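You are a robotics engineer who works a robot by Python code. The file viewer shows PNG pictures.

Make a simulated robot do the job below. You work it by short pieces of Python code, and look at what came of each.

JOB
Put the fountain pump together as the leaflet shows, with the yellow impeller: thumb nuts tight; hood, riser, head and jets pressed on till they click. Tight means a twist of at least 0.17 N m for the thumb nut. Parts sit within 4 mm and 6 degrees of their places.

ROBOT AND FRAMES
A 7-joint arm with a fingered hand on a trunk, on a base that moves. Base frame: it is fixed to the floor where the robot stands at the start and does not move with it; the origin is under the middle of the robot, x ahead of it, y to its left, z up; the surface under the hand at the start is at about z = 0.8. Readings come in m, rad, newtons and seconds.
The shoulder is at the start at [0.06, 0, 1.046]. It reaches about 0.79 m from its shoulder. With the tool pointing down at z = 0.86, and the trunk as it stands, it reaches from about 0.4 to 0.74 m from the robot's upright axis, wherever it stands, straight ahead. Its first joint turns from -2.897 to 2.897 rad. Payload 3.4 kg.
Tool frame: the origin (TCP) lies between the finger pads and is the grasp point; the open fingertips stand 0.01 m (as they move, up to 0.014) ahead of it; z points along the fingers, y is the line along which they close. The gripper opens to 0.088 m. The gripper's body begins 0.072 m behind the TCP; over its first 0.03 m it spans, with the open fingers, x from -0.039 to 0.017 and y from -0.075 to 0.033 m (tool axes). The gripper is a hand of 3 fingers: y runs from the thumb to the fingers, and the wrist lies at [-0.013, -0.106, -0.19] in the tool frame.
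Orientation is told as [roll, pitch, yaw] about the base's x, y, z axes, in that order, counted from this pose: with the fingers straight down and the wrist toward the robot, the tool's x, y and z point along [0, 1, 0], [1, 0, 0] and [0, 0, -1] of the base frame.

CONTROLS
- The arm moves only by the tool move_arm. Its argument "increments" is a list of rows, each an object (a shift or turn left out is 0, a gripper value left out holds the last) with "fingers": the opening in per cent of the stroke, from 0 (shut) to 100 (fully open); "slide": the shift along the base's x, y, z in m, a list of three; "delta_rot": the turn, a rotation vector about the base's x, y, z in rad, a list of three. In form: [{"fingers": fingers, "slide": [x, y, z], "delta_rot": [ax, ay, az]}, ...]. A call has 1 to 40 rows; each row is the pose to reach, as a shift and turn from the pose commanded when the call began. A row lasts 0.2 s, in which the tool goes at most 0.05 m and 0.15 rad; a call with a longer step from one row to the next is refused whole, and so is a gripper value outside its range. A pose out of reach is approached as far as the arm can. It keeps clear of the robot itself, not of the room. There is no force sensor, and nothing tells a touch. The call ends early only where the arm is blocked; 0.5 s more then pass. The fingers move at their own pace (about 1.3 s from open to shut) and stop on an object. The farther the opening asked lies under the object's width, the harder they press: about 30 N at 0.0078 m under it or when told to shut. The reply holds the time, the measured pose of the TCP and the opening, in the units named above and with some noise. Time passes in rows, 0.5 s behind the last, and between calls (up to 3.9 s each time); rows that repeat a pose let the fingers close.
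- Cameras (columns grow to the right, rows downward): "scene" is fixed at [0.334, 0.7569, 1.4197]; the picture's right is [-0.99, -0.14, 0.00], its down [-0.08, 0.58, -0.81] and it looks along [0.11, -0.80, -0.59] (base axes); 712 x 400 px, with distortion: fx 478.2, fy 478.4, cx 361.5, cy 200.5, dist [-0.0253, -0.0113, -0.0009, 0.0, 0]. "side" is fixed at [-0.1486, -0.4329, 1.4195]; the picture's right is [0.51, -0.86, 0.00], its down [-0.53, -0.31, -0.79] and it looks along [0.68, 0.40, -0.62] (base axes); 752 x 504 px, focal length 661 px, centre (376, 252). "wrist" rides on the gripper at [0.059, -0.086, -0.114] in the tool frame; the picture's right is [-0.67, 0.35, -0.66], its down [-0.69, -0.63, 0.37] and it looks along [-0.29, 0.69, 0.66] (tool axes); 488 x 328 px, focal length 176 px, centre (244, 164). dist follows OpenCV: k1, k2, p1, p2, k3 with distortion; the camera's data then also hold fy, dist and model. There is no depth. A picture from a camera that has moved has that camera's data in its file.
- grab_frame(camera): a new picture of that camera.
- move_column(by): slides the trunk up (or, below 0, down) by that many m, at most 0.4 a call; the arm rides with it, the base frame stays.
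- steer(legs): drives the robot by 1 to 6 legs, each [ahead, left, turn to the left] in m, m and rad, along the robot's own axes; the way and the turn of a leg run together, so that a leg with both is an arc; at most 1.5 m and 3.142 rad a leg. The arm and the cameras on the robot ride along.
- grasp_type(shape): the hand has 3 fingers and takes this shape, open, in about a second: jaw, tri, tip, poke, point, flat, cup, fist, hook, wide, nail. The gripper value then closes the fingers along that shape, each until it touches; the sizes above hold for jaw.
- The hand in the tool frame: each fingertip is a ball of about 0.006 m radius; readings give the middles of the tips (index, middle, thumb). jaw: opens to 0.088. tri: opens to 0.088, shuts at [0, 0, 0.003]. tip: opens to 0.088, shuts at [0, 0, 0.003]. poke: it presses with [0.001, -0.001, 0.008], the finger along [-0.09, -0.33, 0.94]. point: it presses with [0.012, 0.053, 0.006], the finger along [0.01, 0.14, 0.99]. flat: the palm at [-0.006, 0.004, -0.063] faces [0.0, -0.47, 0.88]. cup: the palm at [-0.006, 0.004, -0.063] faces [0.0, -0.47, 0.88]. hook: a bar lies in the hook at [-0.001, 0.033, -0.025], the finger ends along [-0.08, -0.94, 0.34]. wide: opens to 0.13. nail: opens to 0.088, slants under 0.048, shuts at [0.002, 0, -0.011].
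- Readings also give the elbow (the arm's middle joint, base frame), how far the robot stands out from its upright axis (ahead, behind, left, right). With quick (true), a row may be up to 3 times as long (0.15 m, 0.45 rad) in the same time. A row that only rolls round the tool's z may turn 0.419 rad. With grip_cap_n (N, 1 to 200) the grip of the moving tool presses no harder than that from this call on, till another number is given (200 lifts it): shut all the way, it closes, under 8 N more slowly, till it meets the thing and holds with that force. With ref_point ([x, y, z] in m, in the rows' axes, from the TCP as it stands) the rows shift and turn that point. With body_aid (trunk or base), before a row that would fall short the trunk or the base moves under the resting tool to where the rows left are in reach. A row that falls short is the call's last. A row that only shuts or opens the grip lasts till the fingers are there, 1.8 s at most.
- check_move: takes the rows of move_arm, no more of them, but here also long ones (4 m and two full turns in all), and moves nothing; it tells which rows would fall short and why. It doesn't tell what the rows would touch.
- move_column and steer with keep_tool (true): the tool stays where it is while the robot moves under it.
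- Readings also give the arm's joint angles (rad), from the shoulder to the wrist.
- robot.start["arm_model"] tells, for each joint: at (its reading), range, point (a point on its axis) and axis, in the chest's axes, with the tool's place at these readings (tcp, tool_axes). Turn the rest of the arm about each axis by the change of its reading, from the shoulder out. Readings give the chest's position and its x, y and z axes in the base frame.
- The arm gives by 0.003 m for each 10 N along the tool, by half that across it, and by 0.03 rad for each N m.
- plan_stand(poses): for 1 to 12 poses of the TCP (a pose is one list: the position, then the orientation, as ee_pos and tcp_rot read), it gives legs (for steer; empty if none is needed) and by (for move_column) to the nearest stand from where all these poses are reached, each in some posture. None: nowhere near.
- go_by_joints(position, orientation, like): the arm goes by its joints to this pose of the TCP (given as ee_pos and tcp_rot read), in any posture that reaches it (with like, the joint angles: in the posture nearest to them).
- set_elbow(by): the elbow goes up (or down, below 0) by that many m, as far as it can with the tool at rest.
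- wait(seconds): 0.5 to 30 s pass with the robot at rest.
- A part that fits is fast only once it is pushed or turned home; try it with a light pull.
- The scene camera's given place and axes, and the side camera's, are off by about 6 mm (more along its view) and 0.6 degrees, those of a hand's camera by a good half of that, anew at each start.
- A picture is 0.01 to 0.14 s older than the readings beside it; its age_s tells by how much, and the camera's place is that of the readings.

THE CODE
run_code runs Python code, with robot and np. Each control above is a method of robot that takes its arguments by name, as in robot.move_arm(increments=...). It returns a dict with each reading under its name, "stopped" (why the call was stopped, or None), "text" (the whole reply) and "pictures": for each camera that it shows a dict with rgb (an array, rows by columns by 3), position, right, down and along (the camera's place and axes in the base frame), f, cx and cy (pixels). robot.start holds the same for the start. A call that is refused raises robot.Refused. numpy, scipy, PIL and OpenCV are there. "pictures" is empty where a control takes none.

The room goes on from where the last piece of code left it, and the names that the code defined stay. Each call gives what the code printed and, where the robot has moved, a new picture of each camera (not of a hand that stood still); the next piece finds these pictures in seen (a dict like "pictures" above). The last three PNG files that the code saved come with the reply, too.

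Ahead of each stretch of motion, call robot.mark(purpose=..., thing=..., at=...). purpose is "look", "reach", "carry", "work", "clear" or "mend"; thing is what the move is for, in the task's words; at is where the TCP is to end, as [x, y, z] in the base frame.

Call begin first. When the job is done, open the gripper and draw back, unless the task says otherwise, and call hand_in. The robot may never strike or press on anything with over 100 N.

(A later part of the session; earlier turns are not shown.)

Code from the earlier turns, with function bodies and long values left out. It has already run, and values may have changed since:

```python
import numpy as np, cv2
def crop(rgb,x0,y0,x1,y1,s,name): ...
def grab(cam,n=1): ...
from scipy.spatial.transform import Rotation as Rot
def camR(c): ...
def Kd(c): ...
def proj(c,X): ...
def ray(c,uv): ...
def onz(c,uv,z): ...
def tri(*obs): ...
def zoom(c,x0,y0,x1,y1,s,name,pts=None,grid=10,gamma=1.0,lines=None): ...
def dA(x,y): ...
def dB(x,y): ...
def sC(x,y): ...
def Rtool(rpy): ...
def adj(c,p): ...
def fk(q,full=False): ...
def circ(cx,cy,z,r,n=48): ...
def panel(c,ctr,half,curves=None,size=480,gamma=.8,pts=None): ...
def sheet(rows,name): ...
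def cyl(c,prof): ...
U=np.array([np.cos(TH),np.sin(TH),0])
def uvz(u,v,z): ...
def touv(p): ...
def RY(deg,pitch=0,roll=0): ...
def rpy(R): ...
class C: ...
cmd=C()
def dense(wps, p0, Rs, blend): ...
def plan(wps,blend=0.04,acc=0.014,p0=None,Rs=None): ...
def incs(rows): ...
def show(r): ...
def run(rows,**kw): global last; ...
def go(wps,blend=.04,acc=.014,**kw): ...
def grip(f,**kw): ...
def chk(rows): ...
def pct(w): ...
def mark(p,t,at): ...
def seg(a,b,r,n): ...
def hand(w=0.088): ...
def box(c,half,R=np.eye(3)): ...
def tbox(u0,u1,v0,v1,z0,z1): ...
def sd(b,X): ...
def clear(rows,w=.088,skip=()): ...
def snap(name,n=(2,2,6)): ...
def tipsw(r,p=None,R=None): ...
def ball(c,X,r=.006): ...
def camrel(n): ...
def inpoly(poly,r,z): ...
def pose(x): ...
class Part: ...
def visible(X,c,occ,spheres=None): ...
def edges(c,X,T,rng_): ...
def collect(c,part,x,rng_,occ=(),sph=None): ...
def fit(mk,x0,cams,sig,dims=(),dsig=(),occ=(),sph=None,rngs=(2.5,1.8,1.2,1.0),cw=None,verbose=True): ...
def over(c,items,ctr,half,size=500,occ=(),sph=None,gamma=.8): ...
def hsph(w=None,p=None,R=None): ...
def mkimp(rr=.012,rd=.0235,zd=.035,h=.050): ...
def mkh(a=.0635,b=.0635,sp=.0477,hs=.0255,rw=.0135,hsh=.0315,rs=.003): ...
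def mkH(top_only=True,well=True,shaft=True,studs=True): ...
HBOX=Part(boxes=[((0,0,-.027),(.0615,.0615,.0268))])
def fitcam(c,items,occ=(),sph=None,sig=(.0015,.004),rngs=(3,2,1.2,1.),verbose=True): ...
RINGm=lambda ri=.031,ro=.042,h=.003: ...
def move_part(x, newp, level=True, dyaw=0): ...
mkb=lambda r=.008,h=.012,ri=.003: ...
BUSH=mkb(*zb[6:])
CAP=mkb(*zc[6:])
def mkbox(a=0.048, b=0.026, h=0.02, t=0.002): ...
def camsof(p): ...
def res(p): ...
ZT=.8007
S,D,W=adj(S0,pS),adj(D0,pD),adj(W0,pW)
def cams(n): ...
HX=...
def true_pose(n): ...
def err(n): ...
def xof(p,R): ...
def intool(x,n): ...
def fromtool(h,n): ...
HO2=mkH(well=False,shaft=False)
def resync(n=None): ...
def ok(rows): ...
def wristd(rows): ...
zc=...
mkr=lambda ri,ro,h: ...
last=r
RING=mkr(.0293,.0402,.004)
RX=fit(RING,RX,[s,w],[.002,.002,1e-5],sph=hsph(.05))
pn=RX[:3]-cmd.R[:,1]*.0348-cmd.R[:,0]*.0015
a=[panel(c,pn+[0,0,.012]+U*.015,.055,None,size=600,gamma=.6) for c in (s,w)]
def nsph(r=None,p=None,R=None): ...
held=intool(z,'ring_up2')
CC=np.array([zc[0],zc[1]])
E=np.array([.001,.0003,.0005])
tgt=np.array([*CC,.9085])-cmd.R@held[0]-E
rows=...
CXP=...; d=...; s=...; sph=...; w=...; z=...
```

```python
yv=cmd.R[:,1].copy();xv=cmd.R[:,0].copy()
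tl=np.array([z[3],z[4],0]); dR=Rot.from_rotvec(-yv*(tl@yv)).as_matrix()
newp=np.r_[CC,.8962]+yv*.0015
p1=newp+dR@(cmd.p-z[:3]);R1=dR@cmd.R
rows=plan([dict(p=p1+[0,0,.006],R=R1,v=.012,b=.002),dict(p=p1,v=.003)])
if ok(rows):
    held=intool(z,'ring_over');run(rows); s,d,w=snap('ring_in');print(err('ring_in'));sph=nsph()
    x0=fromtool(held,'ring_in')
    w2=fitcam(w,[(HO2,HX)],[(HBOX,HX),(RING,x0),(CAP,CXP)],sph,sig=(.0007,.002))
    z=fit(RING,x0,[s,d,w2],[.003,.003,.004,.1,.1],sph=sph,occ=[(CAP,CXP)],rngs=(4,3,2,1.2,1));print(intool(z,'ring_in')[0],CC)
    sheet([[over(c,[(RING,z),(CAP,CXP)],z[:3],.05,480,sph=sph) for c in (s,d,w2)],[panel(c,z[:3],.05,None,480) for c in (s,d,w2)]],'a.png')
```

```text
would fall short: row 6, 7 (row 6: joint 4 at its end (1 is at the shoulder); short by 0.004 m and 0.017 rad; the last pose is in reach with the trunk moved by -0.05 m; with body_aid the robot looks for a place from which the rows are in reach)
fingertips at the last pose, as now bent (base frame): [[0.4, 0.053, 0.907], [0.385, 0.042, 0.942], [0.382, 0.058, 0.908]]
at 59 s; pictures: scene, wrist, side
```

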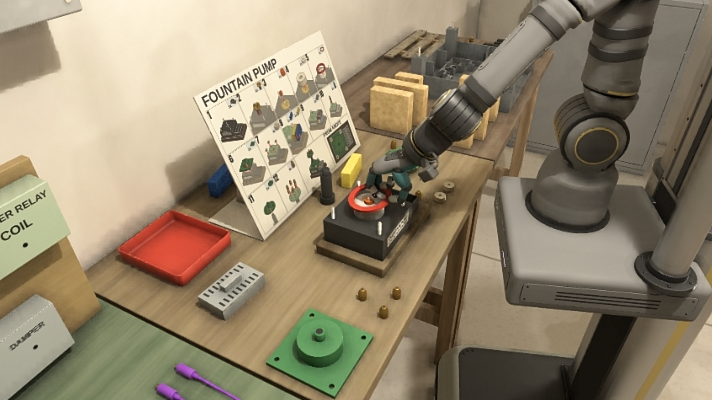

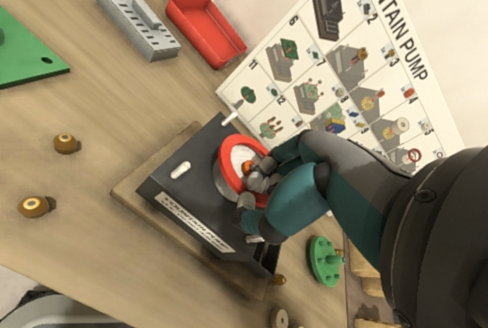

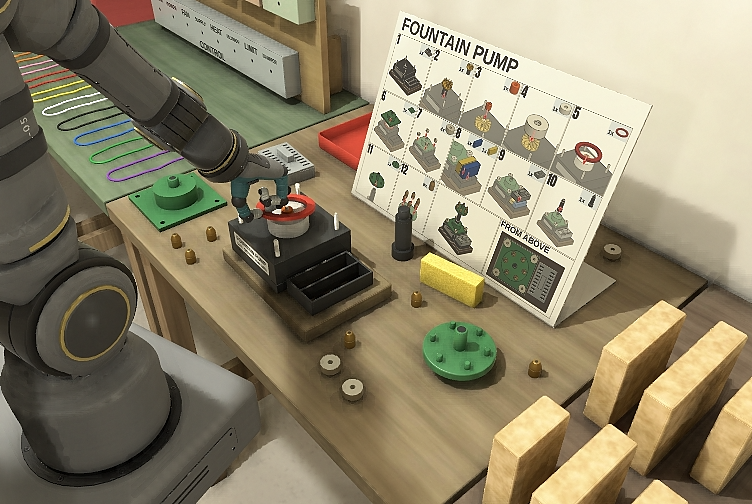

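```python
Rz=Rot.from_rotvec([0,0,np.radians(-12)]).as_matrix(); dR2=Rz@dR; yv2=Rz@yv
newp=np.r_[CC,.8962]+yv2*.0015
p1=newp+dR2@(cmd.p-z[:3]);R1=dR2@cmd.R
rows=plan([dict(p=p1+[0,0,.007],R=R1,v=.018,b=.002),dict(p=p1,v=.003)]);print(wristd(rows))
if ok(rows):
    held=intool(z,'ring_over');run(rows); s,d,w=snap('ring_in');print(err('ring_in'));sph=nsph()
    x0=fromtool(held,'ring_in')
    w2=fitcam(w,[(HO2,HX)],[(HBOX,HX),(RING,x0),(CAP,CXP)],sph,sig=(.0007,.002))
    z=fit(RING,x0,[s,d,w2],[.003,.003,.004,.1,.1],sph=sph,occ=[(CAP,CXP)],rngs=(4,3,2,1.2,1));print(intool(z,'ring_in')[0],CC)
    sheet([[over(c,[(RING,z),(CAP,CXP)],z[:3],.05,480,sph=sph) for c in (s,d,w2)],[panel(c,z[:3],.05,None,480) for c in (s,d,w2)]],'a.png')
```

```text
(np.float64(0.242), np.float64(0.243))
t 61.5 ee [0.3946, 0.0601, 0.8965] err mm [-0.5 -1.9  0.1] rot err [-0.004  0.     0.007] w 0.0056 stopped None
   q [0.054, -0.054, 0.405, 2.529, -1.253, 0.424, 2.068] elbow [0.0795, 0.0115, 1.3087] chest z 1.0434 tips [[0.0028, 0.0071, -0.0108], [-0.0082, -0.0024, -0.046], [0.0022, -0.0104, -0.0108]]
[-0.0012 -0.0017  0.0005]
cam [-0.8 -0.8  1.2 -0.8  0.8  0.7] n 196 med px 0.3
fit [0.4262 0.0437 0.8969] tilt [  4.6   4.3 -11.4] dims [] sd mm [0.12 0.12 0.12] [0.2 0.2 0. ] n [137, 189, 202]
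[0.0029 0.0362 0.0006] [0.426  0.0456]
at 62 s; pictures: scene, wrist, side, a.png
```

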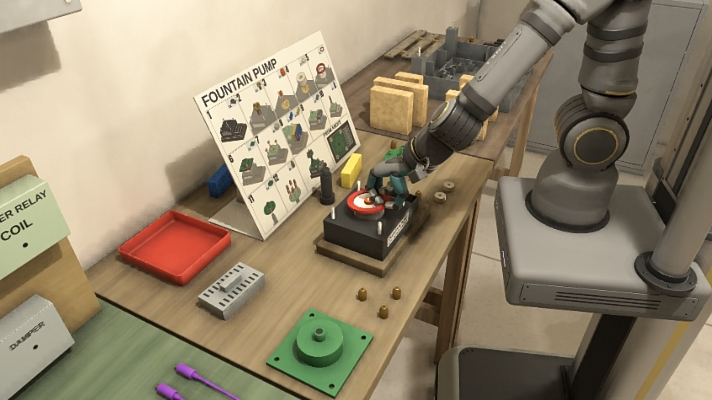

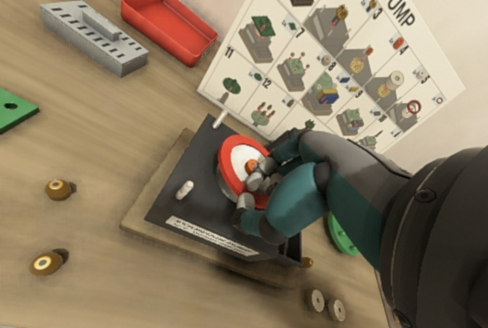

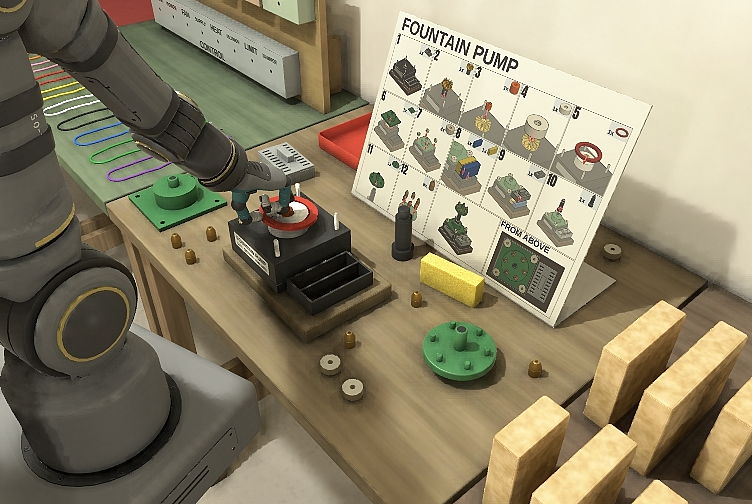

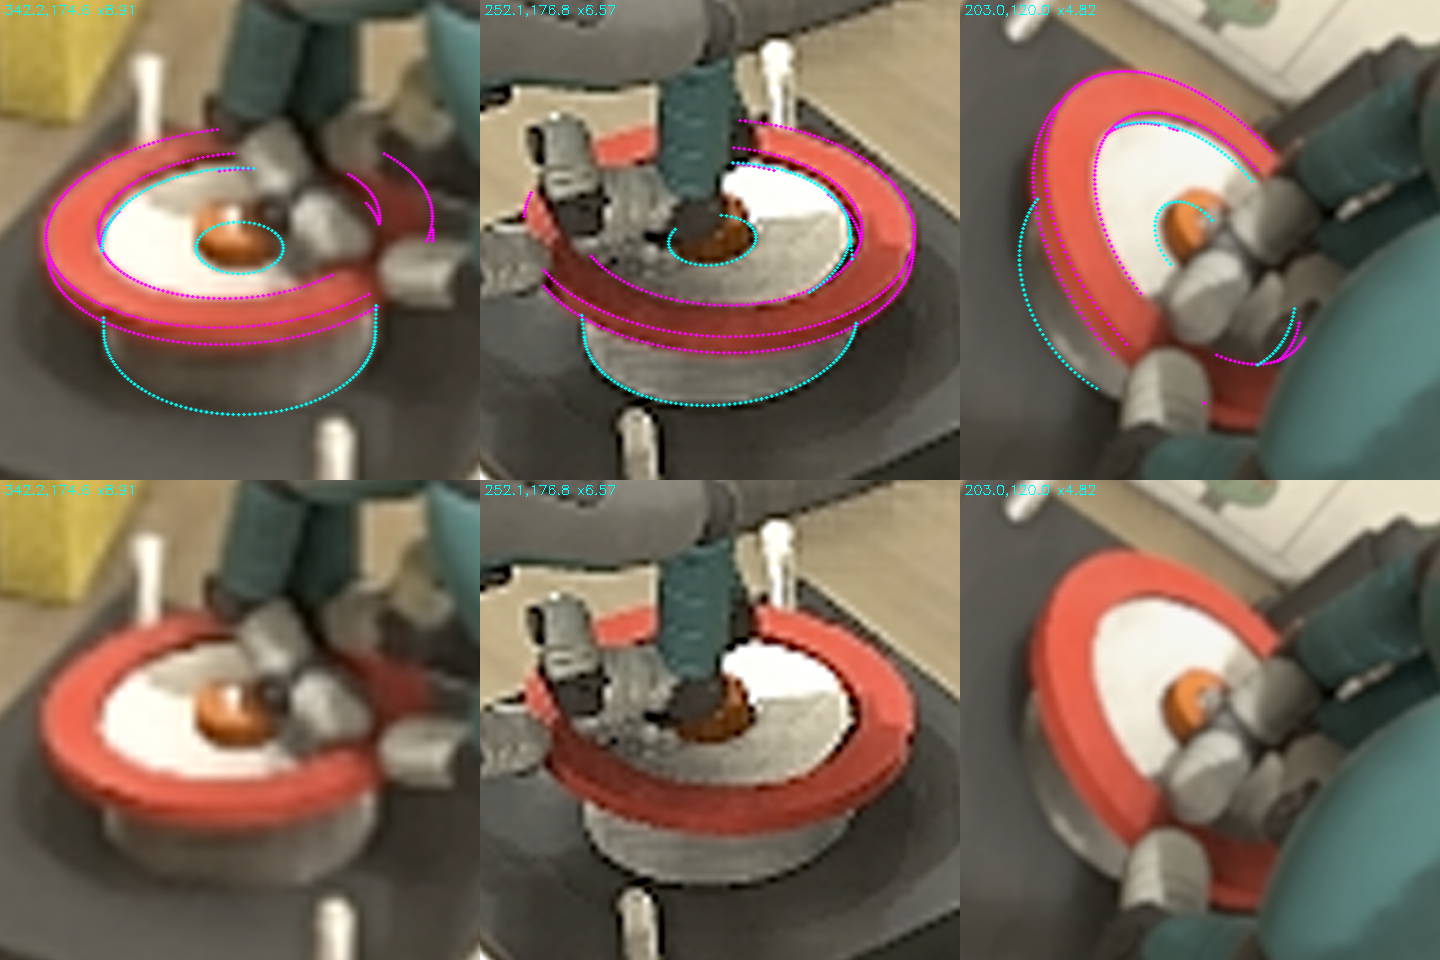

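```python
held=intool(z,'ring_in')
run([(cmd.p+[-.0005,.0014,-.0012],cmd.R,None),(cmd.p+[-.0008,.0024,-.0032],cmd.R,None)])
s,d,w=snap('ring_in2');print(err('ring_in2'));sph=nsph()
x0=fromtool(held,'ring_in2')
w2=fitcam(w,[(HO2,HX)],[(HBOX,HX),(RING,x0),(CAP,CXP)],sph,sig=(.0007,.002))
z=fit(RING,x0,[s,d,w2],[.003,.003,.004,.1,.1],sph=sph,occ=[(CAP,CXP)],rngs=(3,2,1.2,1));print(intool(z,'ring_in2')[0],CC)
zc2=fit(CAP,CXP,[s,d,w2],[.001,.001,1e-5],sph=sph,occ=[(RING,z)],rngs=(1.5,1))
sheet([[over(c,[(RING,z),(CAP,zc2)],z[:3],.05,480,sph=sph) for c in (s,d,w2)],[panel(c,z[:3],.05,None,480) for c in (s,d,w2)]],'a.png')
```

```text
t 62.3 ee [0.3933, 0.0632, 0.8927] err mm [-1.  -1.2 -0.5] rot err [-0.004  0.     0.006] w 0.0057 stopped None
   q [0.049, -0.038, 0.414, 2.529, -1.281, 0.433, 2.108] elbow [0.0855, 0.012, 1.3053] chest z 1.0434 tips [[0.0028, 0.0071, -0.0108], [-0.0082, -0.0024, -0.046], [0.0022, -0.0104, -0.0108]]
[-0.0007 -0.0006  0.0002]
cam [-0.5 -0.2 -0.   0.5 -0.3 -1.6] n 172 med px 0.24
fit [0.4254 0.0468 0.8941] tilt [  3.8   4.3 -11.4] dims [] sd mm [0.13 0.13 0.12] [0.2 0.2 0. ] n [128, 174, 184]
[ 0.0024  0.036  -0.0003] [0.426  0.0456]
fit [0.426  0.0458 0.8748] tilt [-0. -0. -0.] dims [] sd mm [0.12 0.14 0.01] [0. 0. 0.] n [60, 95, 77]
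at 62 s; pictures: scene, wrist, side, a.png
```

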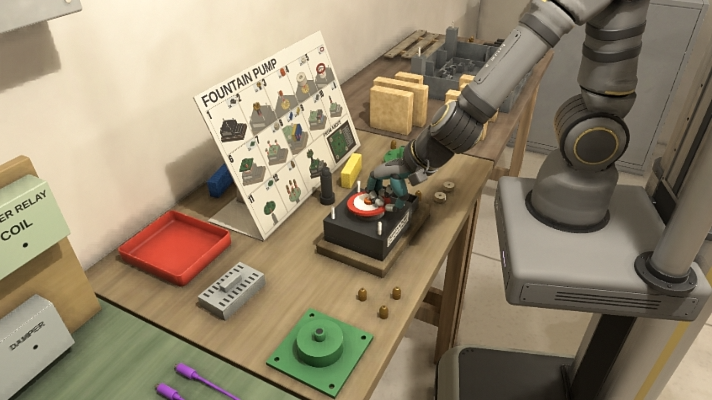

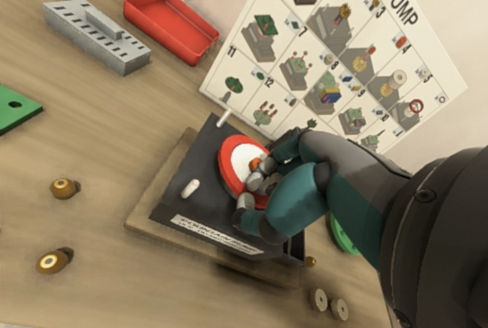

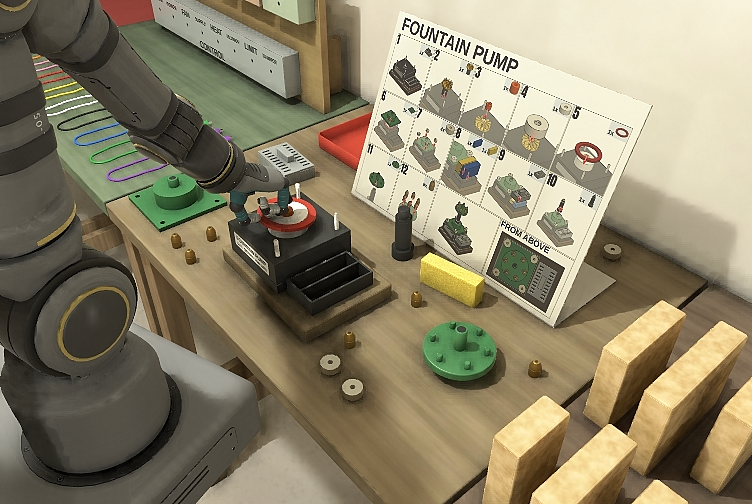

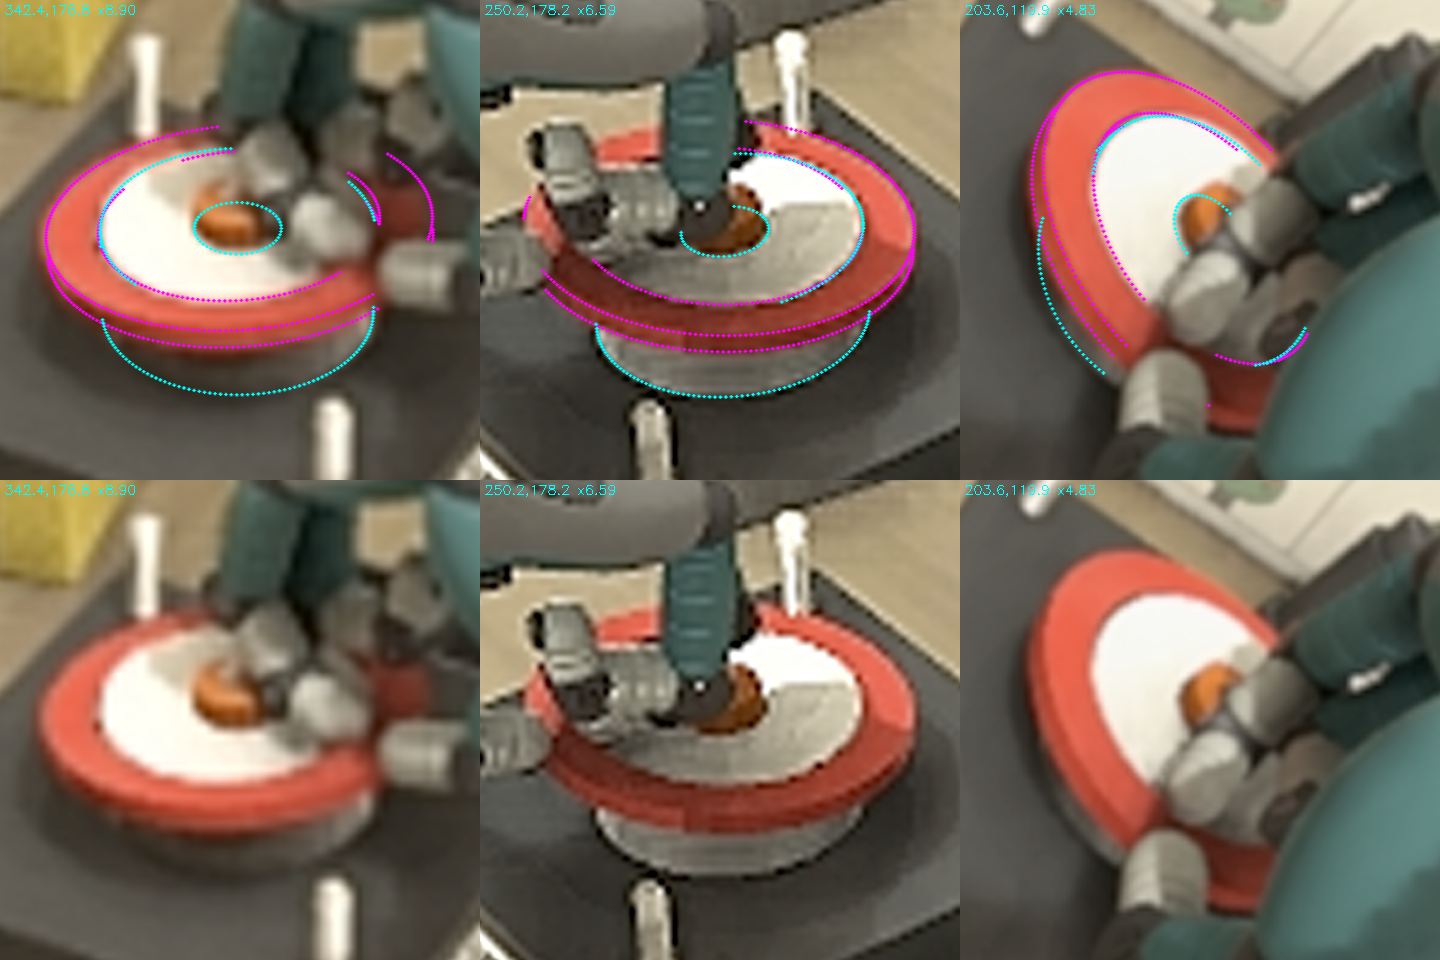

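```python
run([(cmd.p+[0,0,-.0015],cmd.R,None)])
mark('clear','red ring',cmd.p+[0,0,.04])
grip(pct(.019))
s,d,w=snap('ring_rel');print(err('ring_rel'));sph=nsph()
sheet([[panel(c,[*CC,.89],.055,None,480) for c in (s,d,w)]],'a.png')
```

```text
t 62.7 ee [0.3929, 0.063, 0.8914] err mm [-1.4 -1.4 -0.3] rot err [-0.006  0.001  0.007] w 0.0057 stopped None
   q [0.049, -0.035, 0.414, 2.531, -1.293, 0.431, 2.121] elbow [0.0816, 0.013, 1.3064] chest z 1.0434 tips [[0.0028, 0.0071, -0.0108], [-0.0082, -0.0024, -0.046], [0.0022, -0.0104, -0.0108]]
t 64.1 ee [0.3916, 0.0635, 0.8941] err mm [-2.7 -0.9  2.4] rot err [-0.007 -0.007  0.006] w 0.0215 stopped None
   q [0.045, -0.04, 0.419, 2.534, -1.297, 0.436, 2.131] elbow [0.0777, 0.0124, 1.3064] chest z 1.0447 tips [[0.0018, 0.0159, -0.0113], [-0.0077, -0.0039, -0.0402], [0.0027, -0.0171, -0.0106]]
[-0.0022  0.0001  0.0024]
at 64 s; pictures: scene, wrist, side, a.png
```

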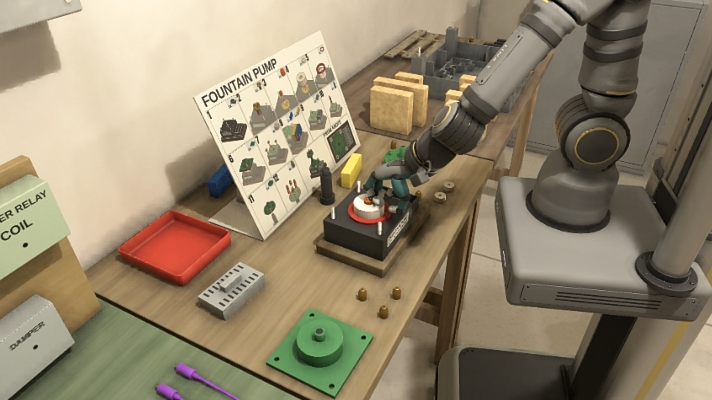

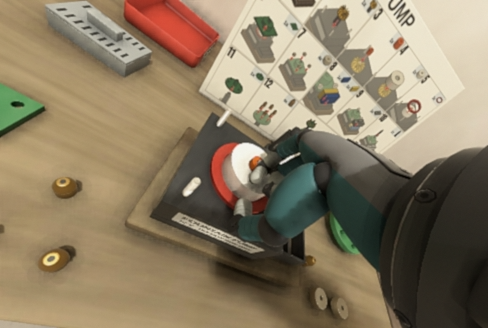

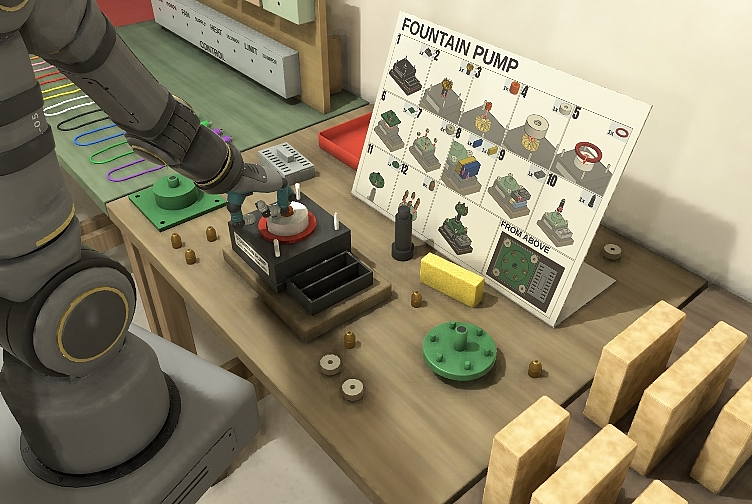

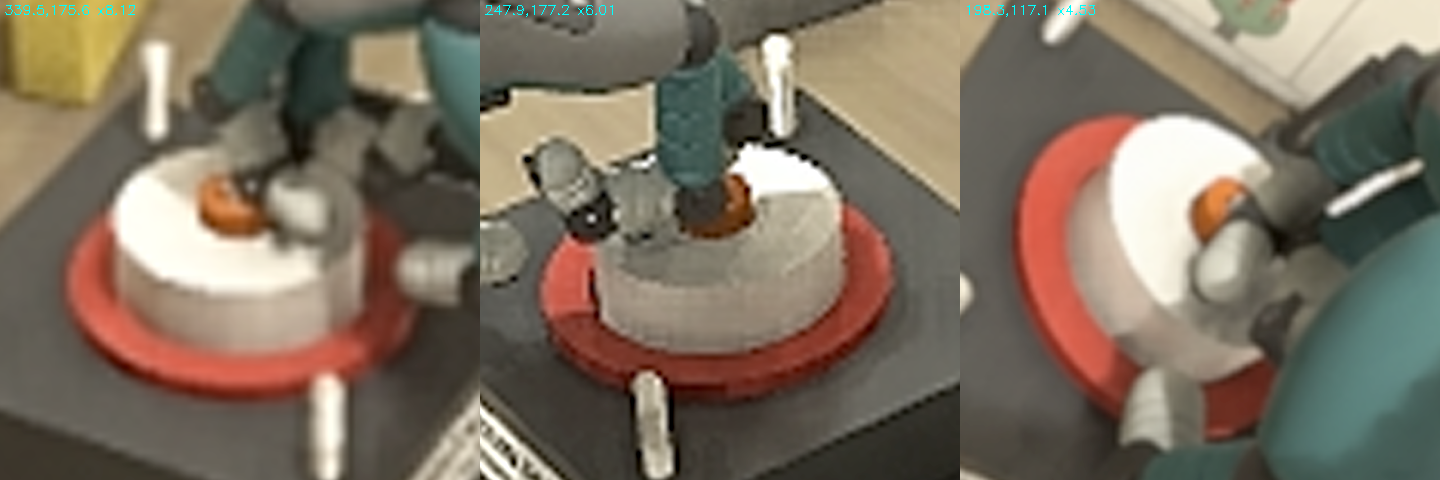

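```python
def mkcov(a=.062,t=.005,rd=.0355,hd=.031,rn=.008,hn=.047,rh=.004,sp=.048):
    return Part([(0,0,[(0,t),(rd,t),(rd,hd),(rn,hd),(rn,hn),(0,hn)],[1,2,4],[1,3])],boxes=[((0,0,t/2),(a,a,t/2))],circles=[(i*sp,j*sp,t,rh) for i in (1,-1) for j in (1,-1)]+[(0,0,hn,.0058)])
wv=[cams(n)[2] for n in ('ring_up2','ring_pre')]
zv=fit(mkcov,[.4648,.310,ZT,0,0,np.radians(-19.9)],[S,D]+wv,[.002,.002,1e-5,1e-5,1e-5,.02],dims=[.062,.006,.0355,.031,.008,.047,.004,.048],dsig=[.002]*8,cw=[1,1,.3,.3])
COV=mkcov(*zv[6:]);VX=zv[:6]
sheet([[over(c,[(COV,VX)],VX[:3]+[0,0,.015],.09,480) for c in (S,D,wv[0])]],'a.png')
Rv=RY(-20); gv=np.array([VX[0],VX[1],ZT+.0225])-Rv@[-.0015,.0015,0]
rows=plan([dict(p=cmd.p+[0,0,.045],v=.02,b=.02),dict(p=[.425,.2,.935],R=Rv,f=100,b=.08),dict(p=gv+[0,0,.05],v=.035)])
print(len(rows),wristd(rows))
if ok(rows):
    mark('reach','green cover',gv); run(rows); last=robot.grasp_type(shape='jaw');show(last)
    s,d,w=snap('cov_pre');print(err('cov_pre'))
    zr=fit(RING,[*CC,.875],[s,d],[.002,.002,.002,.03,.03],occ=[(CAP,CXP)]);zc=fit(CAP,CXP,[s,d],[.002,.002,.002,.03,.03],occ=[(RING,zr)])
    zb=fit(BUSH,[HX[0],HX[1],.8917],[s,d],[.001,.001,.003,.02,.02],occ=[(CAP,zc)])
    sheet([[over(c,[(RING,zr),(CAP,zc),(BUSH,zb)],[*CC,.89],.055,480) for c in (s,d)]+[over(w,[(COV,VX)],VX[:3]+[0,0,.02],.09,480)]],'b.png')
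```

```text
fit [0.4649 0.3103 0.8007] tilt [  0.   0. -20.] dims [0.0602 0.0064 0.0343 0.0324 0.0054 0.0468 0.0037 0.0482] sd mm [0.06 0.06 0.01] [0.  0.  0.1] n [477, 454, 200, 243]
12 (np.float64(0.245), np.float64(0.451))
t 67.6 ee [0.4628, 0.3114, 0.8724] err mm [-1.2 -0.8 -0.8] rot err [-0.007  0.005  0.005] w 0.0801 stopped None
   q [-0.436, 0.728, 0.538, 1.59, -1.204, 1.03, 1.904] elbow [0.2315, 0.0974, 1.2212] chest z 1.0445 tips [[-0.0003, 0.048, 0.0023], [-0.0077, -0.0039, -0.0402], [-0.0002, -0.0508, 0.0015]]
t 68.6 ee [0.4628, 0.3114, 0.8727] err mm [-1.2 -0.8 -0.5] rot err [-0.007  0.005  0.005] w 0.0798 stopped None
   q [-0.436, 0.728, 0.538, 1.59, -1.204, 1.03, 1.904] elbow [0.2315, 0.0974, 1.2212] chest z 1.0445 tips [[0.0049, 0.049, 0.0021], [-0.0087, 0.0451, 0.0033], [-0.0002, -0.0508, 0.0015]]
[-0.0016  0.0003 -0.0003]
fit [0.4249 0.0465 0.8757] tilt [-0.3  0.3 -0. ] dims [] sd mm [0.2  0.19 0.17] [0.3 0.3 0. ] n [94, 182]
fit [0.4258 0.046  0.8755] tilt [-0.1 -0.1 -0. ] dims [] sd mm [0.22 0.2  0.15] [0.4 0.4 0. ] n [79, 130]
fit [0.4271 0.046  0.8916] tilt [-0.2  0.   0. ] dims [] sd mm [0.36 0.35 0.29] [1. 1. 0.] n [34, 42]
at 70 s; pictures: scene, wrist, side, a.png, b.png
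```

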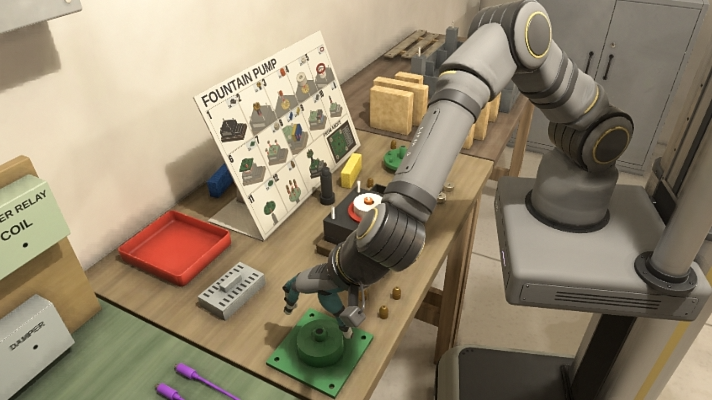

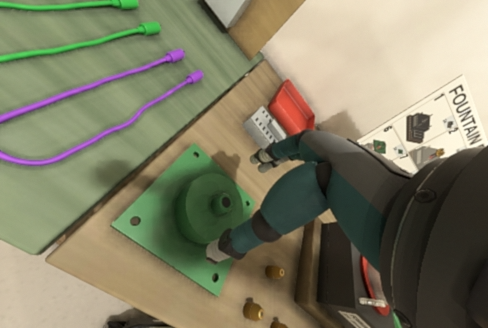

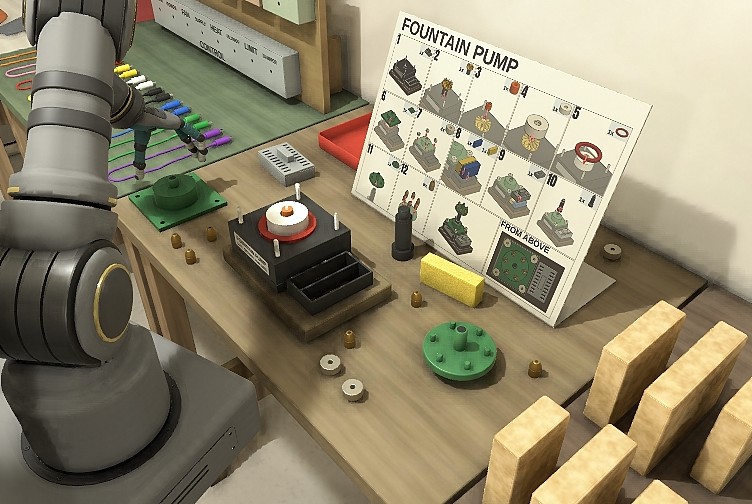

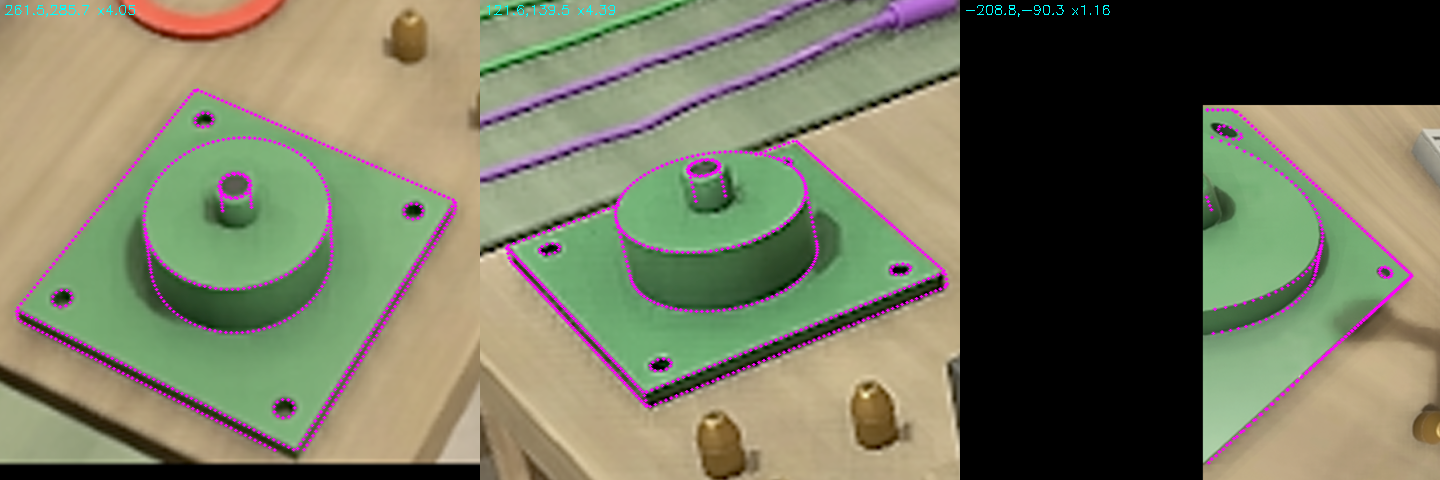

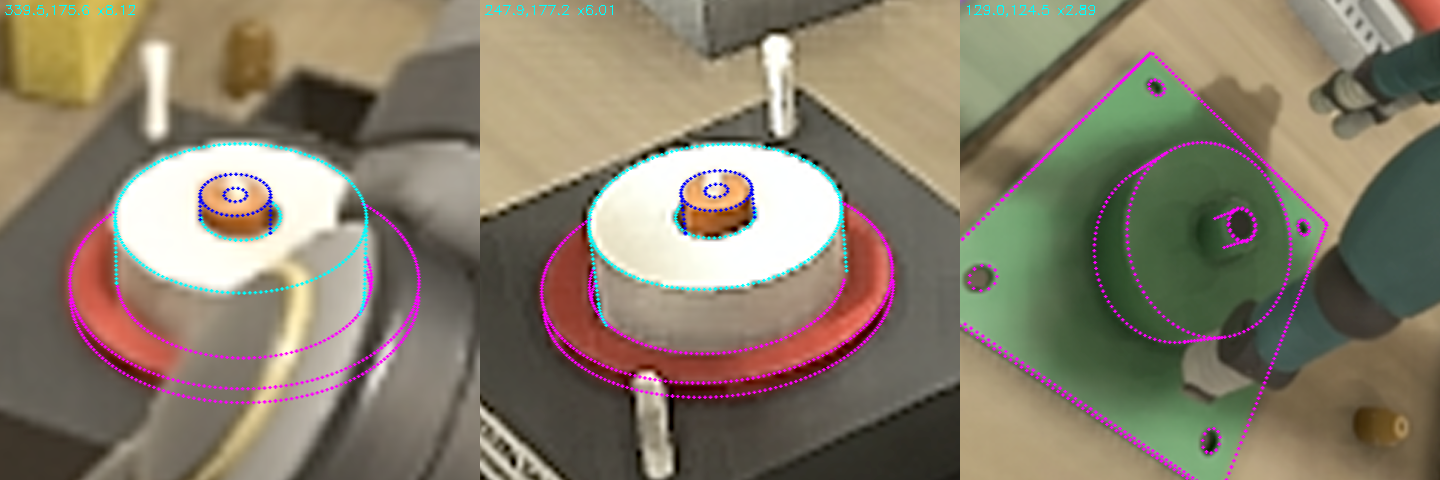

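```python
COV=mkcov(.0602,.0064,.0343,.0324,.008,.0468,.0038,.048)
E=err('cov_pre')
go([dict(p=gv-E+[0,0,.015],v=.02),dict(p=gv-E,v=.01)],blend=.008)
grip(0,grip_cap_n=15)
s,d,w=snap('cov_grip');print(err('cov_grip'))
sph=hsph(.07);z=fit(COV,VX,[s,d,w],[.002,.002,.001,.02,.02,.02],sph=sph)
held=intool(z,'cov_grip');print(held[0])
Rp=Rot.from_rotvec([0,0,HX[5]-z[5]]).as_matrix()@cmd.R; E=np.array([.0005,.0003,.0005])
tgt=np.array([HX[0],HX[1],.9115])-Rp@held[0]-E
rows=plan([dict(p=cmd.p+[0,0,.125],v=.035,b=.05),dict(p=np.r_[tgt[:2],tgt[2]+.018],R=Rp,b=.016),dict(p=tgt,v=.01)],acc=.012)
print(len(rows),wristd(rows),[np.round(r_[0],3) for r_ in rows[3:9]])
if ok(rows):
    mark('carry','green cover',tgt-[0,0,.033]); run(rows)
    s,d,w=snap('cov_over');print(err('cov_over'))
    x0=fromtool(held,'cov_over');sph=hsph(.07)
    z=fit(COV,x0,[s,d],[.002,.002,.002,.04,.04,.03],sph=sph);print(x0,HX)
    w2=fitcam(w,[(HO2,HX),(COV,z)],[(HBOX,HX),(CAP,CXP)],sph,sig=(.0007,.002))
    sheet([[over(c,[(COV,z),(HO2,HX)],[HX[0],HX[1],.912],.095,700,sph=sph,occ=[(HBOX,HX),(CAP,CXP)]) for c in (s,d)]],'a.png')
    sheet([[over(w2,[(COV,z),(HO2,HX)],[HX[0],HX[1],.912],.11,900,sph=sph,occ=[(HBOX,HX),(CAP,CXP)])]],'b.png')
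```

```text
t 73.2 ee [0.465, 0.31, 0.8238] err mm [-0.7 -1.8  0.3] rot err [-0.007  0.005  0.005] w 0.0819 stopped None
   q [-0.48, 0.836, 0.473, 1.576, -1.281, 0.967, 1.997] elbow [0.2421, 0.1142, 1.1969] chest z 1.0445 tips [[0.0049, 0.049, 0.0021], [-0.0084, 0.0507, 0.0032], [-0.0002, -0.0508, 0.0015]]
t 75.1 ee [0.465, 0.3099, 0.8236] err mm [-0.7 -1.9  0.1] rot err [-0.006  0.006  0.005] w 0.0631 stopped None
   q [-0.48, 0.836, 0.473, 1.576, -1.281, 0.967, 1.997] elbow [0.2421, 0.1142, 1.1969] chest z 1.0445 tips [[0.0054, 0.0339, 0.0021], [-0.0099, 0.0346, 0.0032], [0.0007, -0.04, 0.0028]]
[-0.0002 -0.0007 -0.0001]
fit [0.4664 0.3084 0.8006] tilt [ -0.3   0.2 -19.5] dims [] sd mm [0.05 0.06 0.08] [0.1 0.1 0. ] n [296, 380, 466]
[-0.0021  0.0018  0.0229]
14 (np.float64(0.283), np.float64(0.452)) [array([0.465, 0.308, 0.922]), array([0.461, 0.284, 0.946]), array([0.455, 0.243, 0.949]), array([0.449, 0.2  , 0.95 ]), array([0.442, 0.158, 0.95 ]), array([0.436, 0.12 , 0.951])]
t 78.7 ee [0.4262, 0.0463, 0.9335] err mm [ 1.  -2.2 -0.4] rot err [-0.005  0.004  0.004] w 0.064 stopped None
   q [0.141, -0.063, 0.405, 2.363, -0.88, 0.45, 1.363] elbow [0.0749, 0.0119, 1.3057] chest z 1.0441 tips [[0.0049, 0.0338, 0.0045], [-0.0099, 0.0346, 0.0025], [0.0016, -0.0401, 0.0037]]
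[ 0.0007 -0.0016  0.0005]
fit [0.4254 0.045  0.9118] tilt [ -0.3   0.5 -21.5] dims [] sd mm [0.12 0.13 0.09] [0.1 0.1 0.1] n [347, 439]
[ 0.4268  0.0442  0.9115 -0.0031  0.0015 -0.3572] [ 0.4267  0.0462  0.8746 -0.      0.     -0.3587]
cam [-0.5  1.1  0.1 -0.6 -1.2 -1.9] n 644 med px 0.22
at 79 s; pictures: scene, wrist, side, a.png, b.png
```

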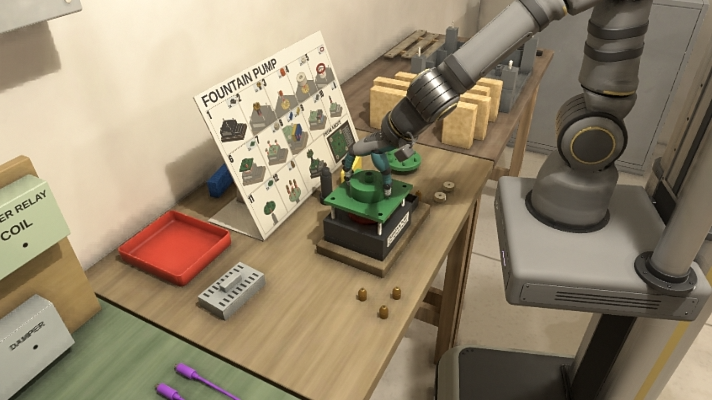

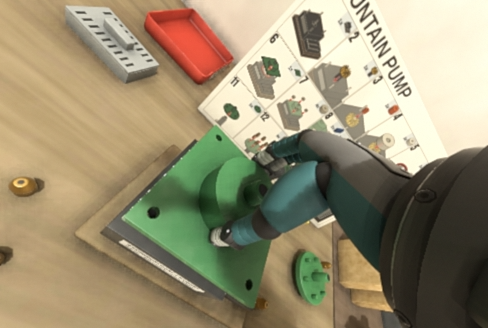

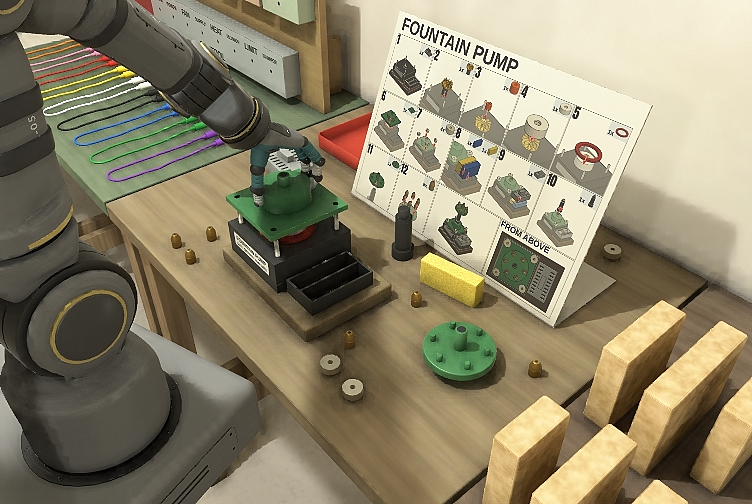

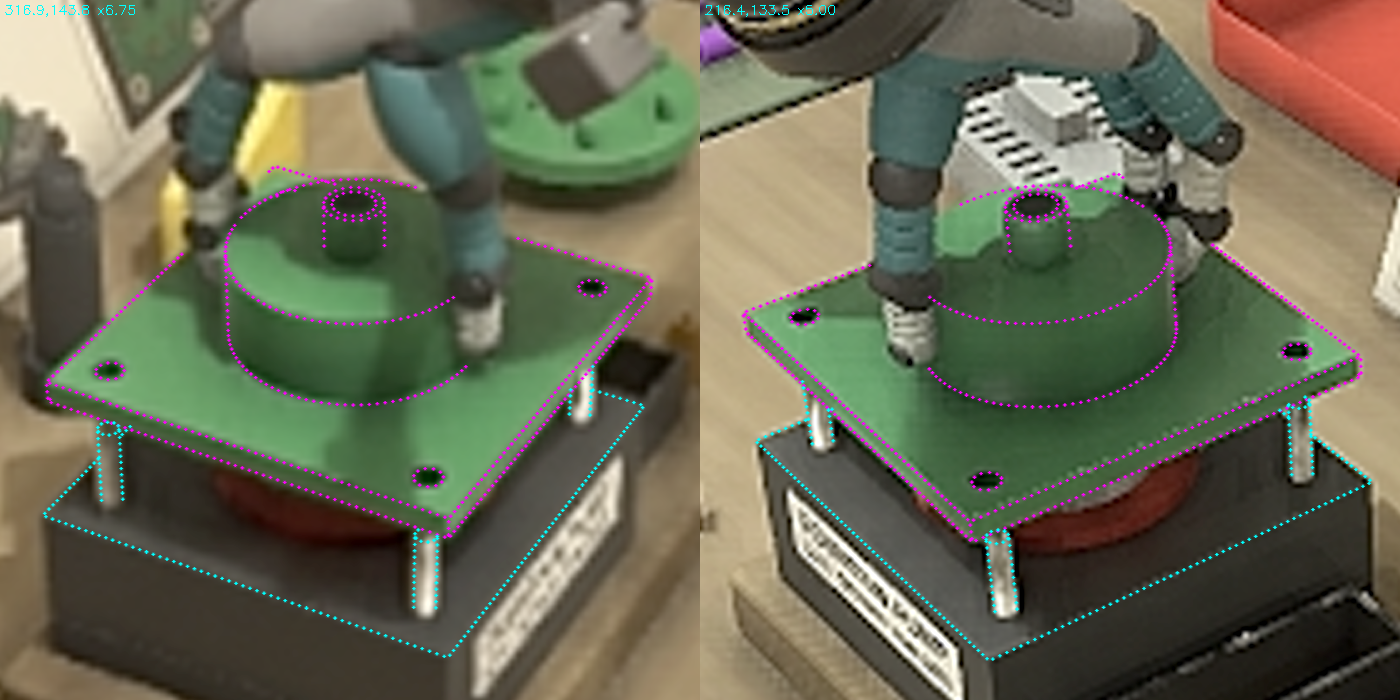

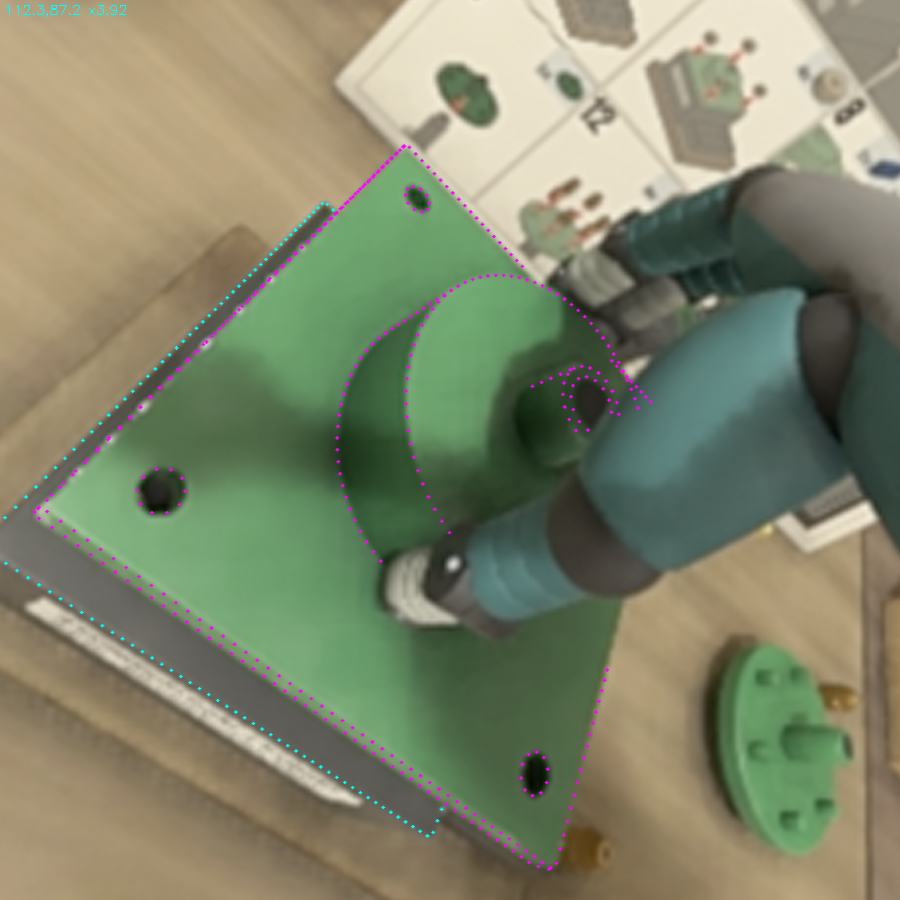

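```python
p1,R1=move_part(z,[HX[0],HX[1],.9018],dyaw=HX[5]-z[5])
go([dict(p=p1+[0,0,.004],R=R1,v=.005,b=.002),dict(p=p1,v=.003)])
s,d,w=snap('cov_in');print(err('cov_in'));sph=hsph(.07)
z=fit(COV,[HX[0],HX[1],.9018,0,0,HX[5]],[s,d],[.002,.002,.002,.04,.04,.03],sph=sph);print(z[:2]-HX[:2],np.degrees(z[5]-HX[5]))
sheet([[panel(c,[HX[0],HX[1],.905],.09,None,700) for c in (s,d)]],'a.png');zoom(w,110,110,300,320,5,'b.png',grid=0,gamma=.7)
```

```text
t 79.7 ee [0.4268, 0.0487, 0.9238] err mm [ 0.6 -0.9 -0.1] rot err [-0.     0.006  0.005] w 0.064 stopped None
   q [0.148, -0.038, 0.41, 2.379, -0.965, 0.412, 1.443] elbow [0.0859, 0.0094, 1.3077] chest z 1.0441 tips [[0.0049, 0.0338, 0.0045], [-0.0099, 0.0346, 0.0025], [0.0012, -0.04, 0.003]]
[ 0.0001 -0.0008  0.0009]
fit [0.4261 0.0463 0.902 ] tilt [ -0.1   0.2 -19.6] dims [] sd mm [0.11 0.12 0.09] [0.1 0.1 0.1] n [344, 445]
[-0.0006  0.0002] 0.9527080359554899
at 80 s; pictures: scene, wrist, side, a.png, b.png
```

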